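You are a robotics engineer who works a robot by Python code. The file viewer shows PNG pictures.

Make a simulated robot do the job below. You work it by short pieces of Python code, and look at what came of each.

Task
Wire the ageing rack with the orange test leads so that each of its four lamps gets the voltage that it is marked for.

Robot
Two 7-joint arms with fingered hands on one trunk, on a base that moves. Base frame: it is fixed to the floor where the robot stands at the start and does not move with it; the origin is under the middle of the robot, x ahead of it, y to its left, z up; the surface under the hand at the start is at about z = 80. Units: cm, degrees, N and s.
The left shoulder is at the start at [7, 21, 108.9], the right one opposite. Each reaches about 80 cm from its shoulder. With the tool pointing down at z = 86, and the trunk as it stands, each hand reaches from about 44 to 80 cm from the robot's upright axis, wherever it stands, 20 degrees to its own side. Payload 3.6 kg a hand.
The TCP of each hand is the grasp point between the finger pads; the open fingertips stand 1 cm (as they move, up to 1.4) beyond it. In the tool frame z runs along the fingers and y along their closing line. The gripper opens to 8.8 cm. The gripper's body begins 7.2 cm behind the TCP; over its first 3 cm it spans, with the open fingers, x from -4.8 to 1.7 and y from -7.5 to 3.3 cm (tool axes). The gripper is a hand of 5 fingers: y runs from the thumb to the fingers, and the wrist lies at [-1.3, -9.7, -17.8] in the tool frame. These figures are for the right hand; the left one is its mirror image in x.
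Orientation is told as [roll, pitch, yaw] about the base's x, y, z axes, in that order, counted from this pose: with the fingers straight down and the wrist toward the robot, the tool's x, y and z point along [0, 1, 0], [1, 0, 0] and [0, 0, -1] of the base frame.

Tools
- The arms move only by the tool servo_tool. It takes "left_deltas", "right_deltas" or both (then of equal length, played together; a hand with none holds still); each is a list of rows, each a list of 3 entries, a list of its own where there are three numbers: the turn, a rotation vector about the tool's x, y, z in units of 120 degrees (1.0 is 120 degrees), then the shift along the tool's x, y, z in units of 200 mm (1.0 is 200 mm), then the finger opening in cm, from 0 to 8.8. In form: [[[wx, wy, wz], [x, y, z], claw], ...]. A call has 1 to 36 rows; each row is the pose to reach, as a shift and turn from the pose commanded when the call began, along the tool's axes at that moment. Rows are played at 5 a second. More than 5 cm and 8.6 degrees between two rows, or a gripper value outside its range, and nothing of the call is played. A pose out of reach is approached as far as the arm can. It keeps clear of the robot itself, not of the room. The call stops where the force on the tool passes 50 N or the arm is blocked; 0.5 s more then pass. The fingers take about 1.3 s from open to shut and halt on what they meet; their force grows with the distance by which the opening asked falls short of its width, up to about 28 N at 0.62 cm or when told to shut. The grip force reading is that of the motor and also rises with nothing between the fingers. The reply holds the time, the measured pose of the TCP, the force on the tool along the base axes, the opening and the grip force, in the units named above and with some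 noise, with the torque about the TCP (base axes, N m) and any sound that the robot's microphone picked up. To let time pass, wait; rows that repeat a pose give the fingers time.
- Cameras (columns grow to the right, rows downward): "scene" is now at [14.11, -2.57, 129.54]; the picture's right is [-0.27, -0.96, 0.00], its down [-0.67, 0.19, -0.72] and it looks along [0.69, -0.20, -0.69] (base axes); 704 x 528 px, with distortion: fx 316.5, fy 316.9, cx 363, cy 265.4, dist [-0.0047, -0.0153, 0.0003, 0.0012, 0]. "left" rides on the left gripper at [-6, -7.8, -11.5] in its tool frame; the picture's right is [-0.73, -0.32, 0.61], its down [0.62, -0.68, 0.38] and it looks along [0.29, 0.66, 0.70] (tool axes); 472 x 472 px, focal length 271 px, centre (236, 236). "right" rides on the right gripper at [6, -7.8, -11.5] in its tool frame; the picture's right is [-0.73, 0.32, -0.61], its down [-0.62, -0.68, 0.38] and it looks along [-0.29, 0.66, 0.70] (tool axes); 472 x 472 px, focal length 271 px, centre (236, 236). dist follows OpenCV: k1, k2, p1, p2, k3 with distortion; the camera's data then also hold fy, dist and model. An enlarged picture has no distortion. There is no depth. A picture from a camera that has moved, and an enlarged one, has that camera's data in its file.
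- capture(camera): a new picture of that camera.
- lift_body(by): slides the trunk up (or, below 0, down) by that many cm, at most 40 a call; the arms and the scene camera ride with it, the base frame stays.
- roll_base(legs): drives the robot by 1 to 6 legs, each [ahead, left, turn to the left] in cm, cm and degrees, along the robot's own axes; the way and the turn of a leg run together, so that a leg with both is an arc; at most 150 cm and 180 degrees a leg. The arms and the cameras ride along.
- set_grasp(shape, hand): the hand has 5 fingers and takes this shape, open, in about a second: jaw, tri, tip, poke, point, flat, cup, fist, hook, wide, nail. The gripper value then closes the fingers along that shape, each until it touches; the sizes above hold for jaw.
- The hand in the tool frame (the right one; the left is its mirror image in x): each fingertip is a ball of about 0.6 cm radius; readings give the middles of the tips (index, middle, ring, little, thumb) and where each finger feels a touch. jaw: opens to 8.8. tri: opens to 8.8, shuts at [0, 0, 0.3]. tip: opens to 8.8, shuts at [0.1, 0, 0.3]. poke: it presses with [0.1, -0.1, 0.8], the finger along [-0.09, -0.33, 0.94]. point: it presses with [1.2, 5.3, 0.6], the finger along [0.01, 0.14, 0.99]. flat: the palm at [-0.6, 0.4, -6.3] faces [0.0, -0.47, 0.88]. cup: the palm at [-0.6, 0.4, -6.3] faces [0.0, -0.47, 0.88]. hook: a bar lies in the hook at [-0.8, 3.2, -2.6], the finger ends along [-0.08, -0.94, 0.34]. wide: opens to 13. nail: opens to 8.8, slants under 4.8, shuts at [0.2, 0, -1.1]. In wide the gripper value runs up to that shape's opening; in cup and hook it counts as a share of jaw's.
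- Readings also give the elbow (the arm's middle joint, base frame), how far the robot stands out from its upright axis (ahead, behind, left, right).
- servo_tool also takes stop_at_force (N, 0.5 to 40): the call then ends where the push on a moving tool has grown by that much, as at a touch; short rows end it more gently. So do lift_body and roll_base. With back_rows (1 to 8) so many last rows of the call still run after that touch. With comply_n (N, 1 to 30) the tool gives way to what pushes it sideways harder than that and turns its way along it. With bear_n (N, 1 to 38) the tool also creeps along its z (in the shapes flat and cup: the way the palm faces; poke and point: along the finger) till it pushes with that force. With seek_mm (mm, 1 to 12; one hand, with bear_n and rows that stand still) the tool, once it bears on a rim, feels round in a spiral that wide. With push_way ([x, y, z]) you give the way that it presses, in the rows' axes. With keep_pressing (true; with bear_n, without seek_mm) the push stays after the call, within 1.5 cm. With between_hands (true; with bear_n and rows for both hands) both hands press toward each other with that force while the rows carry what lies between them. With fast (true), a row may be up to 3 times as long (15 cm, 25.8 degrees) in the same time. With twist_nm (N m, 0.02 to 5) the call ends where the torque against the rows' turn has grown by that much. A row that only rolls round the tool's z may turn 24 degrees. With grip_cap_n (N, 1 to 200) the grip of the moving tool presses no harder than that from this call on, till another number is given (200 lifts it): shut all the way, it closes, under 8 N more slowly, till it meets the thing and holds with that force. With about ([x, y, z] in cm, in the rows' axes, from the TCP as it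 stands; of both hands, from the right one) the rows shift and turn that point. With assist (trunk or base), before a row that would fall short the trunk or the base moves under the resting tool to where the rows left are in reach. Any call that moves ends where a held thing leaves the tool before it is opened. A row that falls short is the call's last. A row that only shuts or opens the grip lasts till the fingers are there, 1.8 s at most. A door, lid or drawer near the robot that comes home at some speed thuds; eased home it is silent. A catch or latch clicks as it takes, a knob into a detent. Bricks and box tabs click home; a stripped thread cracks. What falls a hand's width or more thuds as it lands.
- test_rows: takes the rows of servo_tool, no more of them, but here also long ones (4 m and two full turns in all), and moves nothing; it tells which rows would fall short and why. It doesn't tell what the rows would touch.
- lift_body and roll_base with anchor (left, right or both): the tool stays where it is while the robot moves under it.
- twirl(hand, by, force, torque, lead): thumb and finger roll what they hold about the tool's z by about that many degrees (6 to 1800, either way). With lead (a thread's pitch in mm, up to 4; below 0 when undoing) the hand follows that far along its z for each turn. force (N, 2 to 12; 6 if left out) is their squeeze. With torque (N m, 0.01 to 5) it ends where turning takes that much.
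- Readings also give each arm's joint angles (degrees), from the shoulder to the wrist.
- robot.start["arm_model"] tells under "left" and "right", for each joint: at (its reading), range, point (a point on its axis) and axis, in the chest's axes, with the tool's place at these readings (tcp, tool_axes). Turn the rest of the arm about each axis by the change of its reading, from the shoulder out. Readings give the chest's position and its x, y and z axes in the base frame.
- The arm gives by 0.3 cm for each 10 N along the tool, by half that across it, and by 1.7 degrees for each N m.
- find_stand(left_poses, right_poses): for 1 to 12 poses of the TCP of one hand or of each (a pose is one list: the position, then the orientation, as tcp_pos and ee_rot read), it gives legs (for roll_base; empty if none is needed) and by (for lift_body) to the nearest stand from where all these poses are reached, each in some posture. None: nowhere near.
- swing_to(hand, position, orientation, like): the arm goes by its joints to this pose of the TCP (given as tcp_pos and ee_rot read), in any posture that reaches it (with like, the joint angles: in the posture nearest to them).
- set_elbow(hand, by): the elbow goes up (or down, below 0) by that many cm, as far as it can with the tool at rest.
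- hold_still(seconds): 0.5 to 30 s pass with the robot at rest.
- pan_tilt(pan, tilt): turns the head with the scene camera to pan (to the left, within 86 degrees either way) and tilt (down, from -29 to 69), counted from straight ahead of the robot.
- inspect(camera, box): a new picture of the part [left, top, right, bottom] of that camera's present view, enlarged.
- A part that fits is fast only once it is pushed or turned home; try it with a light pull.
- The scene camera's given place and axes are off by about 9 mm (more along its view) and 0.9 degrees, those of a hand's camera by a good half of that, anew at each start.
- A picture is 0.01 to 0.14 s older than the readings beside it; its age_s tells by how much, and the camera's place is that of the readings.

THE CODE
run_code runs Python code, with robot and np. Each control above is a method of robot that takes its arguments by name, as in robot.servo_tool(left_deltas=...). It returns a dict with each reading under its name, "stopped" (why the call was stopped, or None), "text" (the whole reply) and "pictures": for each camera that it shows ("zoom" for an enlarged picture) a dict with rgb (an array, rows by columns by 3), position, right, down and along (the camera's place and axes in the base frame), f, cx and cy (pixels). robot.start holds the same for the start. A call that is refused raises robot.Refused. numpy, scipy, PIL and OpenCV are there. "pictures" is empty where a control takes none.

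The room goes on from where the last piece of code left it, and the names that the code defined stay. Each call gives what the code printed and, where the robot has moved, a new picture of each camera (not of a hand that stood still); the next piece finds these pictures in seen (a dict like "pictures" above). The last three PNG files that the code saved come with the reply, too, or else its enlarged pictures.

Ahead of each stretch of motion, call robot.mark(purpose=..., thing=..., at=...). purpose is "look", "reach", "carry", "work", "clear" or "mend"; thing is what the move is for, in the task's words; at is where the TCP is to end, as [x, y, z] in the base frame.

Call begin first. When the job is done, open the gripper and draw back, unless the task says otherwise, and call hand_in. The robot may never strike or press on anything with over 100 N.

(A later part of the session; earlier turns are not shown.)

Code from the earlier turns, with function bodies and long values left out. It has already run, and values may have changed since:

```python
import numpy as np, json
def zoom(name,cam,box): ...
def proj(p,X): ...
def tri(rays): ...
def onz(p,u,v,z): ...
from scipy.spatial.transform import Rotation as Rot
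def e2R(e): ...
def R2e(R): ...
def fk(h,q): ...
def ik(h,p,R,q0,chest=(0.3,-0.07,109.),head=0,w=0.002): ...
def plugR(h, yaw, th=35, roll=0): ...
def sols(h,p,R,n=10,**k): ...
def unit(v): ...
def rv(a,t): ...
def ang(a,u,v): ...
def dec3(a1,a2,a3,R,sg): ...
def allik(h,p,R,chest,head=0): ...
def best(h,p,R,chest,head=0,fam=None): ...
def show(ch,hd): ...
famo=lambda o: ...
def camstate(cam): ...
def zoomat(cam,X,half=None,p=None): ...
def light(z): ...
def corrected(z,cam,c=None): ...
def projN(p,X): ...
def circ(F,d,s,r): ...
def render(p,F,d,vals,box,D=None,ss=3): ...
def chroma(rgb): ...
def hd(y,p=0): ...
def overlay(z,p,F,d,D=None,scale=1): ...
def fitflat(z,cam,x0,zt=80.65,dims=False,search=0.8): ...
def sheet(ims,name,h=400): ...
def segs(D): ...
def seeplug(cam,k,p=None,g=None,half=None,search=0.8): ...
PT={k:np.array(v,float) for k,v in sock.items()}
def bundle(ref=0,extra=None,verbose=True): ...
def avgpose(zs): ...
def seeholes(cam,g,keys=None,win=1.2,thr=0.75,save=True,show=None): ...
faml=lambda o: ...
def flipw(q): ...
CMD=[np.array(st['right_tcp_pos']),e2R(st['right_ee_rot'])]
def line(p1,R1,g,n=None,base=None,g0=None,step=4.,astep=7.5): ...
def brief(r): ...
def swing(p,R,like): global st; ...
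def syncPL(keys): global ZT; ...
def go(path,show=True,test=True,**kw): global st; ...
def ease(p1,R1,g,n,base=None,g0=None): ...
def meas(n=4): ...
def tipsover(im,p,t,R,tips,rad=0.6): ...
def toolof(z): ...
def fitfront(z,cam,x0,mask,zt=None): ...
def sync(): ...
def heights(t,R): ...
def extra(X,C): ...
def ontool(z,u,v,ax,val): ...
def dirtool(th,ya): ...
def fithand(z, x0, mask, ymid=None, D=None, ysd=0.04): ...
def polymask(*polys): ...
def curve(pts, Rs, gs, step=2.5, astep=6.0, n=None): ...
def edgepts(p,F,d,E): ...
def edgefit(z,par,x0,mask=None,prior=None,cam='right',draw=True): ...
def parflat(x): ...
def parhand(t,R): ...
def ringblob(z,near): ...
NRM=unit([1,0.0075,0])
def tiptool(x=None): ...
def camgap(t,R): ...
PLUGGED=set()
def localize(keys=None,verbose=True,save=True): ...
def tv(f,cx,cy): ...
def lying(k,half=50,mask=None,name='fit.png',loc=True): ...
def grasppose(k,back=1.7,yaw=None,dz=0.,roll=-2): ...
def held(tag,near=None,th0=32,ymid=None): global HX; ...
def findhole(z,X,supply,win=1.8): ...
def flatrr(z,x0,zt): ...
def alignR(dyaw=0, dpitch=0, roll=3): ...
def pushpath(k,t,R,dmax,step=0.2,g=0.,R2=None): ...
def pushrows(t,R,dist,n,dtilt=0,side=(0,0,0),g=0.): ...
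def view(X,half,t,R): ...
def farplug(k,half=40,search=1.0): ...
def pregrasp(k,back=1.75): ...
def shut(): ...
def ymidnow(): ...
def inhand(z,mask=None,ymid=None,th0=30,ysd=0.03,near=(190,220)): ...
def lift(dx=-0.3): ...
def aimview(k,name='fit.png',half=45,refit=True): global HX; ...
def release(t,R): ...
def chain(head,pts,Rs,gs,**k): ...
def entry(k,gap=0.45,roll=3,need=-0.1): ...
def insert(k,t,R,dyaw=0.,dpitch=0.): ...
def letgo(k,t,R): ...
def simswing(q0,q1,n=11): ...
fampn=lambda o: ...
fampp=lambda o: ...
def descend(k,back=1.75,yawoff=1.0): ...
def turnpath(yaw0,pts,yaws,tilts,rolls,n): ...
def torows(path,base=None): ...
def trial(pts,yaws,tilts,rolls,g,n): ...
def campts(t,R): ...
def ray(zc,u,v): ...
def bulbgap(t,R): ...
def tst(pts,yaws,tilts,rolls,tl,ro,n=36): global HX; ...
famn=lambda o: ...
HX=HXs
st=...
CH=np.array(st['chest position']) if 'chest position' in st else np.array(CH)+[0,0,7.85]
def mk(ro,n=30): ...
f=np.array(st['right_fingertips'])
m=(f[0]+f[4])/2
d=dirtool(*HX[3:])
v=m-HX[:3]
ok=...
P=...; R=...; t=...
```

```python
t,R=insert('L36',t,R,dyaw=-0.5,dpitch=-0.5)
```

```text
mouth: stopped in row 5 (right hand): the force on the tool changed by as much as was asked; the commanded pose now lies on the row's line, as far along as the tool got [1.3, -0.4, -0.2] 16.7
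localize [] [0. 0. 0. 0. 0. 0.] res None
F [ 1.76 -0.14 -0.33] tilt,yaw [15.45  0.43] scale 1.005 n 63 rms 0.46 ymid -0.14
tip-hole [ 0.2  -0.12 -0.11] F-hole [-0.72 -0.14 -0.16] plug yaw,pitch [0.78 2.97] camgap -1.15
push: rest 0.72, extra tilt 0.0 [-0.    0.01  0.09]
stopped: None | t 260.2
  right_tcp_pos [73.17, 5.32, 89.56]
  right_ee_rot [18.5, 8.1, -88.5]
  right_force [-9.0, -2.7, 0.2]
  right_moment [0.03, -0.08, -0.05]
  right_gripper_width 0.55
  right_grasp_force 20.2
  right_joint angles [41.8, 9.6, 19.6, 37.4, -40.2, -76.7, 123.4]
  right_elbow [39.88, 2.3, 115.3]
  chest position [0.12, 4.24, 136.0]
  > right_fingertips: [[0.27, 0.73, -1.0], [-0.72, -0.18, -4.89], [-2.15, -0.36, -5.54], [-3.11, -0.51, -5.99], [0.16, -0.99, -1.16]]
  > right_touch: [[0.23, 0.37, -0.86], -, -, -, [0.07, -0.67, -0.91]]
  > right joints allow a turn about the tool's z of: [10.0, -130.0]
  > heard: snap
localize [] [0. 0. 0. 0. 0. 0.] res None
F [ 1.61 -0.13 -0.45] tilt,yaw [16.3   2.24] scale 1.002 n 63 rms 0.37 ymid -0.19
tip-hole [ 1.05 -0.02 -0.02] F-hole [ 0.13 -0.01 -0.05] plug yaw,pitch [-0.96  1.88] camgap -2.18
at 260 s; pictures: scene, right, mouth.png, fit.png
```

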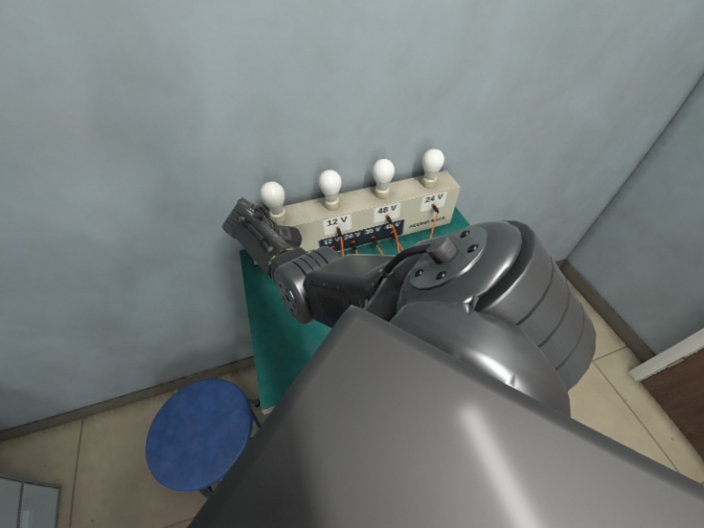

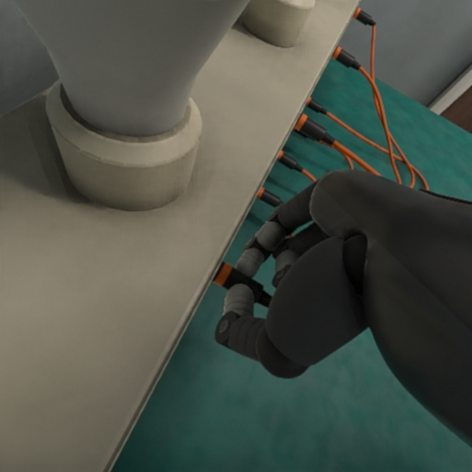

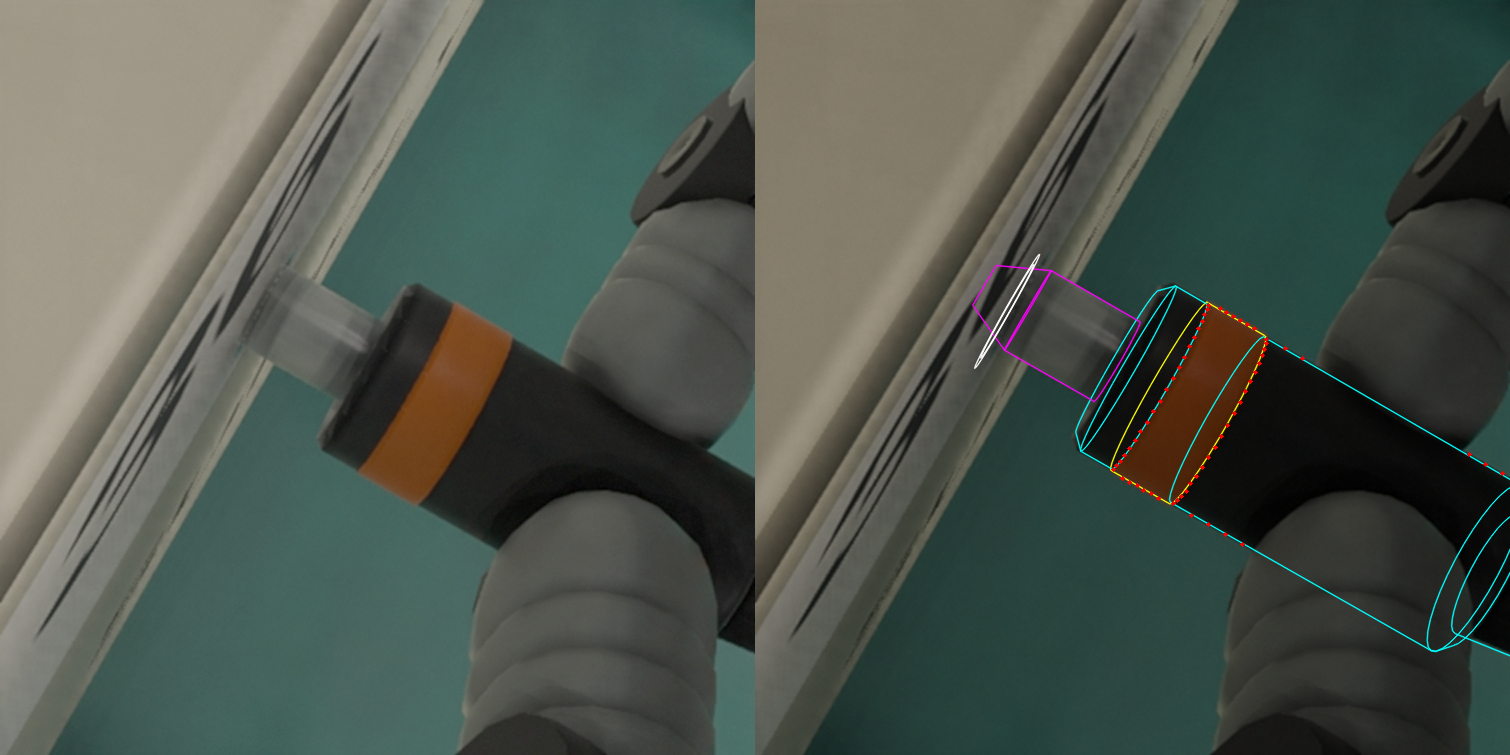

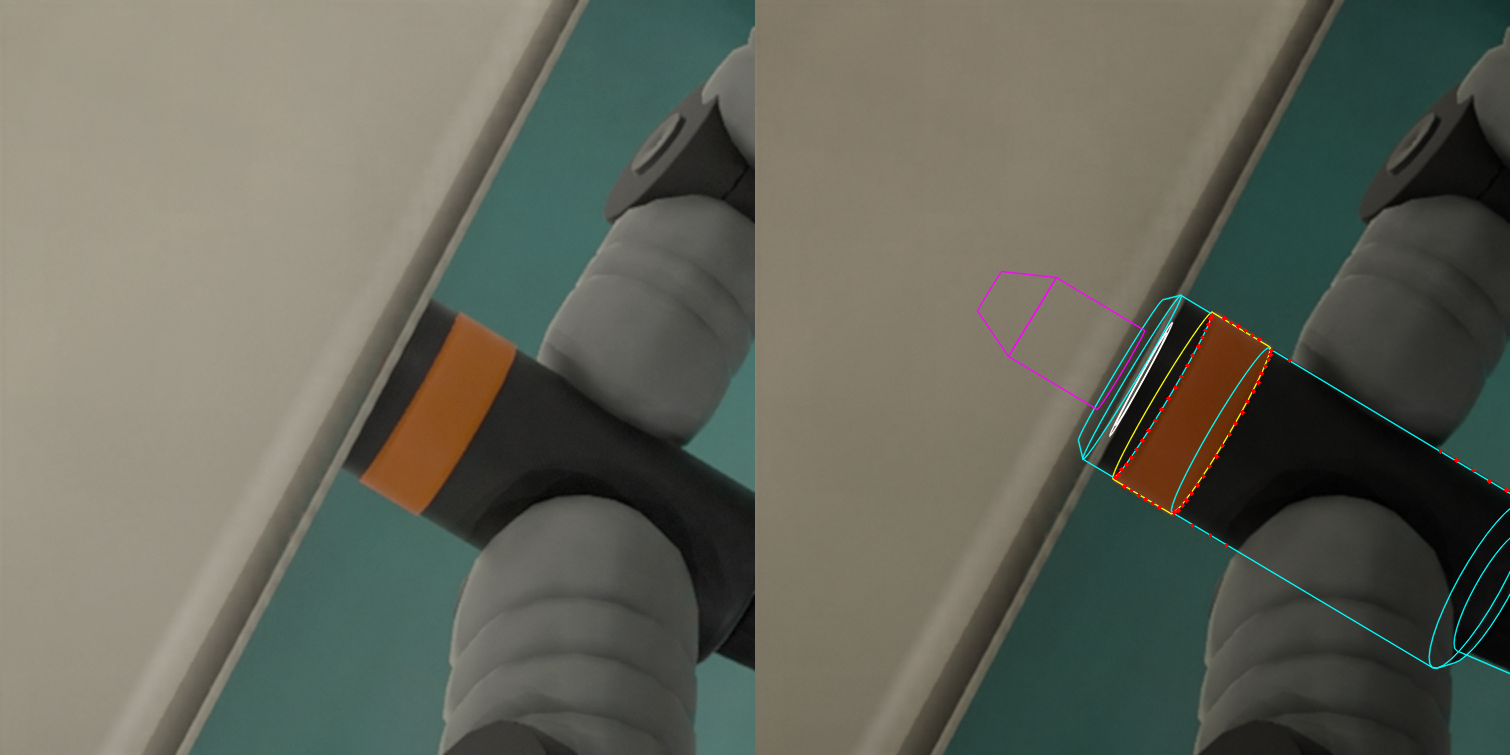

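```python
PLUGGED.add('L36')
t,R=letgo('L36',t,R); print(t,R2e(R),st['right_joint angles'])
zoom('prof','right',[170,0,400,230])
zoom('prof2','right',[140,220,260,340])
```

```text
let go: None [0.2, -0.6, -0.5]
[72.15  5.09 91.58] [ 18.54   8.1  -88.4 ] [37.8, 5.0, 25.7, 50.8, -44.9, -81.1, 116.4]
prof (472, 472, 3) 557.1 135.4 484.3
prof2 (472, 472, 3) 1067.7 377.6 62.9
at 263 s; pictures: scene, right, prof.png, prof2.png
```

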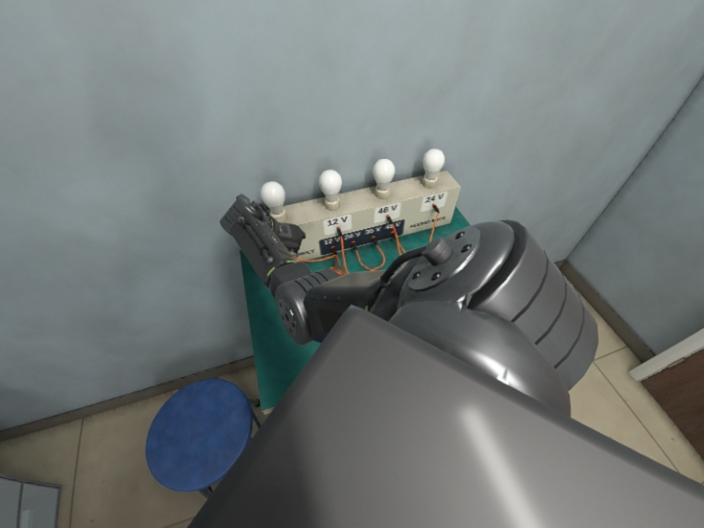

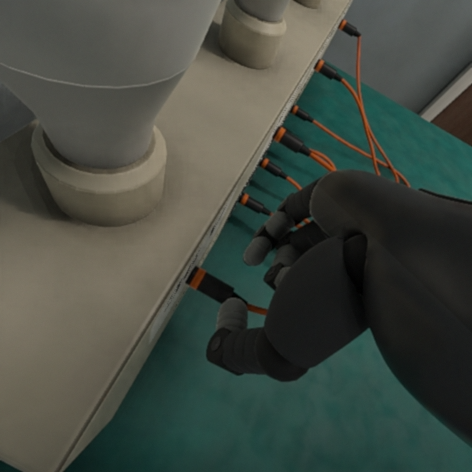

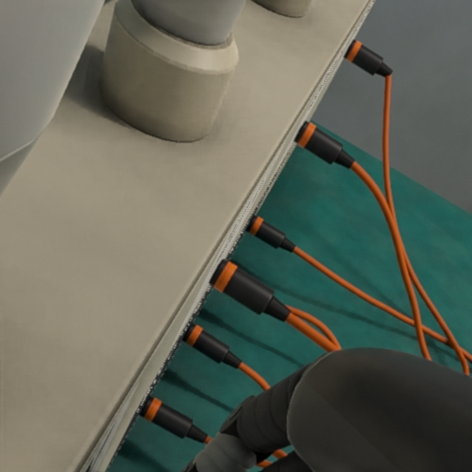

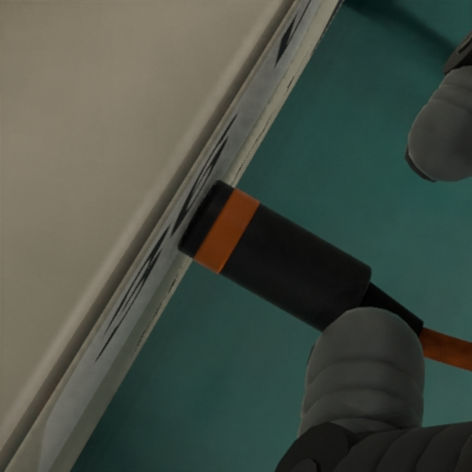

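```python
end=np.array([47.,-20.,103.])
path=curve([[67.5,3,95.5],[58,-7,100.5],end],[plugR('right',4,19,6),plugR('right',12,22,3),plugR('right',20,25,0)],[3.5,7.5,8.8],n=16)
s=robot.test_rows(right_deltas=torows(path))['text'].split('\n')[0]; print(s)
if s.startswith('every row'):
    robot.mark(purpose='clear',thing='ageing rack',at=end.tolist())
    go(path,test=False)
    zoom('fin','scene',[240,150,480,330])
    zoom('fin2','scene',[300,205,430,302])
```

```text
right hand would fall short: row 5, 6, 7, 8, 9, 10, 11, 12, 13, 14, 15, 16 (row 5: the arm would meet the robot's body; short by 0.7 cm and 0.0 degrees; another posture of the arm reaches the last pose; with assist the robot looks for a place from which the rows are in reach)
at 263 s; pictures: scene
```

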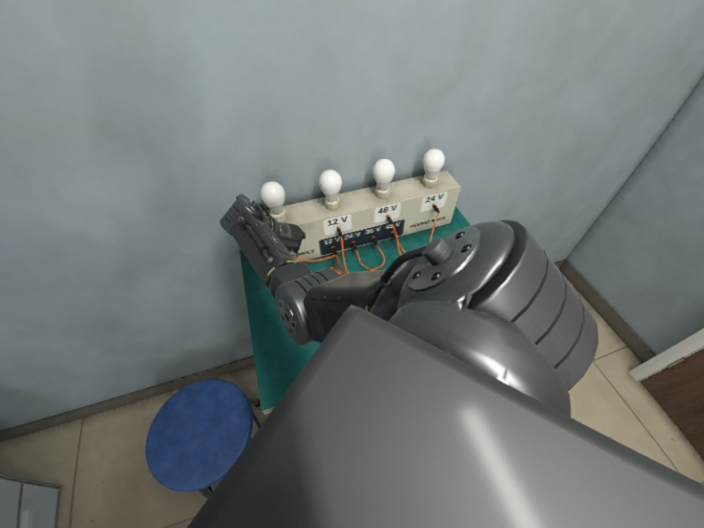

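```python
cands=[([[68,4.5,94],[62,-2,97],[55,-11,99],[49,-19,100]],[12,40,70,90],[20,20,15,10],[12,14,10,5]),
       ([[68,5,93.5],[62,2,95],[55,-7,97],[49,-18,99]],[18,55,85,100],[21,22,18,10],[15,14,10,5])]
for pts,ys,ts,rs in cands:
    path=curve(pts,[plugR('right',y,t_,r) for y,t_,r in zip(ys,ts,rs)],[3.2,6,8.8,8.8],n=18)
    a=[CMD]+path; ma=max(np.degrees(Rot.from_matrix(a[i][1].T@a[i+1][1]).magnitude()) for i in range(len(path)))
    s=robot.test_rows(right_deltas=torows(path))['text'].split('\n')[0]; print('%.1f'%ma,s[:200])
    if s.startswith('every row') and ma<8.5:
        robot.mark(purpose='clear',thing='ageing rack',at=pts[-1])
        go(path,test=False)
        zoom('fin','scene',[240,150,480,330])
        zoom('fin2','scene',[300,205,430,302])
        break
```

```text
6.4 right hand would fall short: row 8, 9, 10, 11, 12, 13, 14, 15, 16, 17, 18 (row 8: the arm would meet the robot's body; short by 0.4 cm and 1.0 degrees; another posture of the arm reaches the last pose
7.7 every row is in reach
stopped: None | t 267.8
  right_tcp_pos [48.99, -17.89, 98.86]
  right_ee_rot [9.9, 4.9, 9.8]
  right_force [1.0, -0.4, 0.3]
  right_moment [0.02, 0.03, -0.01]
  right_gripper_width 8.27
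  right_grasp_force 0.0
  right_joint angles [-51.5, 24.6, 48.6, 123.4, 51.9, -59.1, 13.4]
  right_elbow [13.47, -31.44, 117.7]
  chest position [0.19, 4.23, 136.07]
  > right_fingertips: [[0.03, 4.89, 0.2], [-0.63, -0.29, -4.04], [-2.15, -0.62, -4.68], [-3.15, -0.8, -5.18], [0.02, -4.99, 0.1]]
  > right joints allow a turn about the tool's z of: [40.0, -130.0]
fin (525, 704, 3) 921.1 361.3 336.6
fin2 (525, 704, 3) 1712.2 341.3 326.6
at 268 s; pictures: scene, right, fin.png, fin2.png
```

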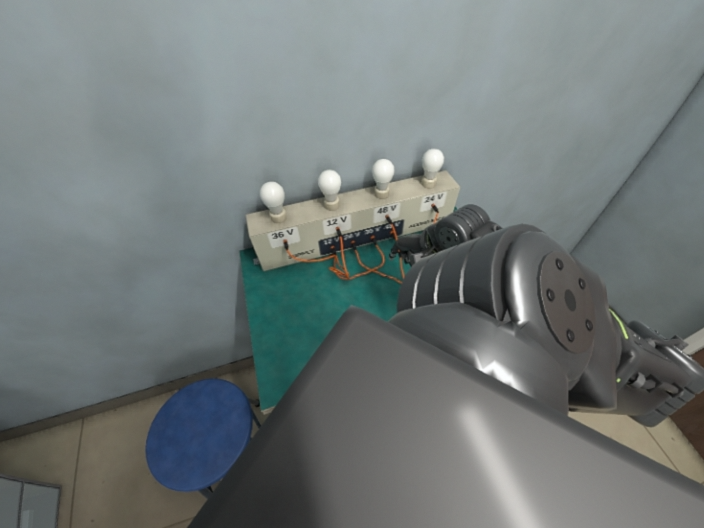

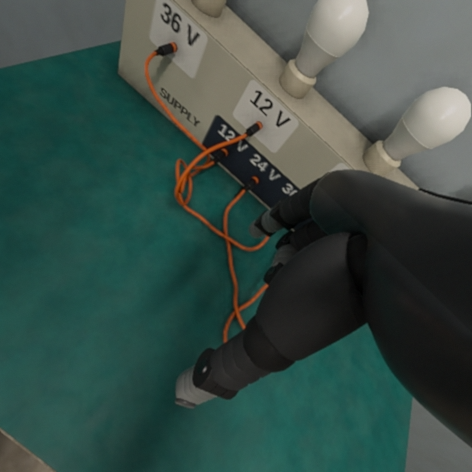

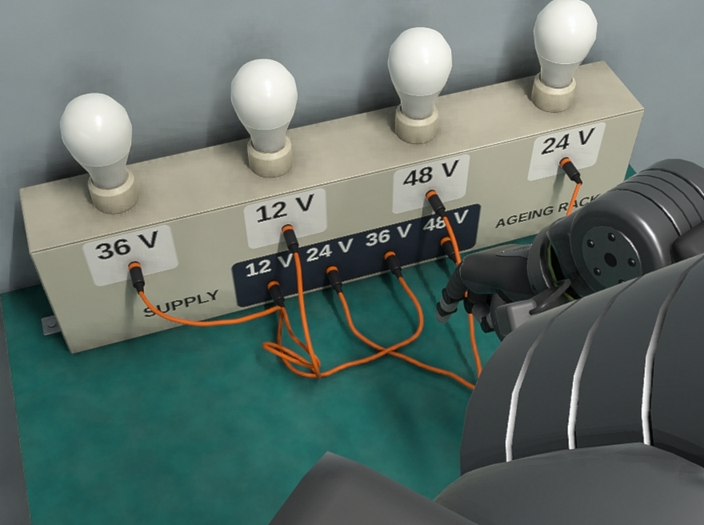

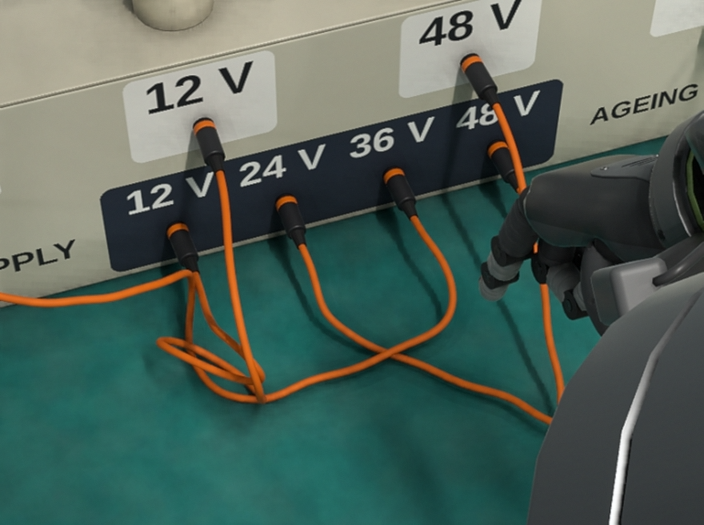

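Request:
hand_in()

```text
Handed in.
```

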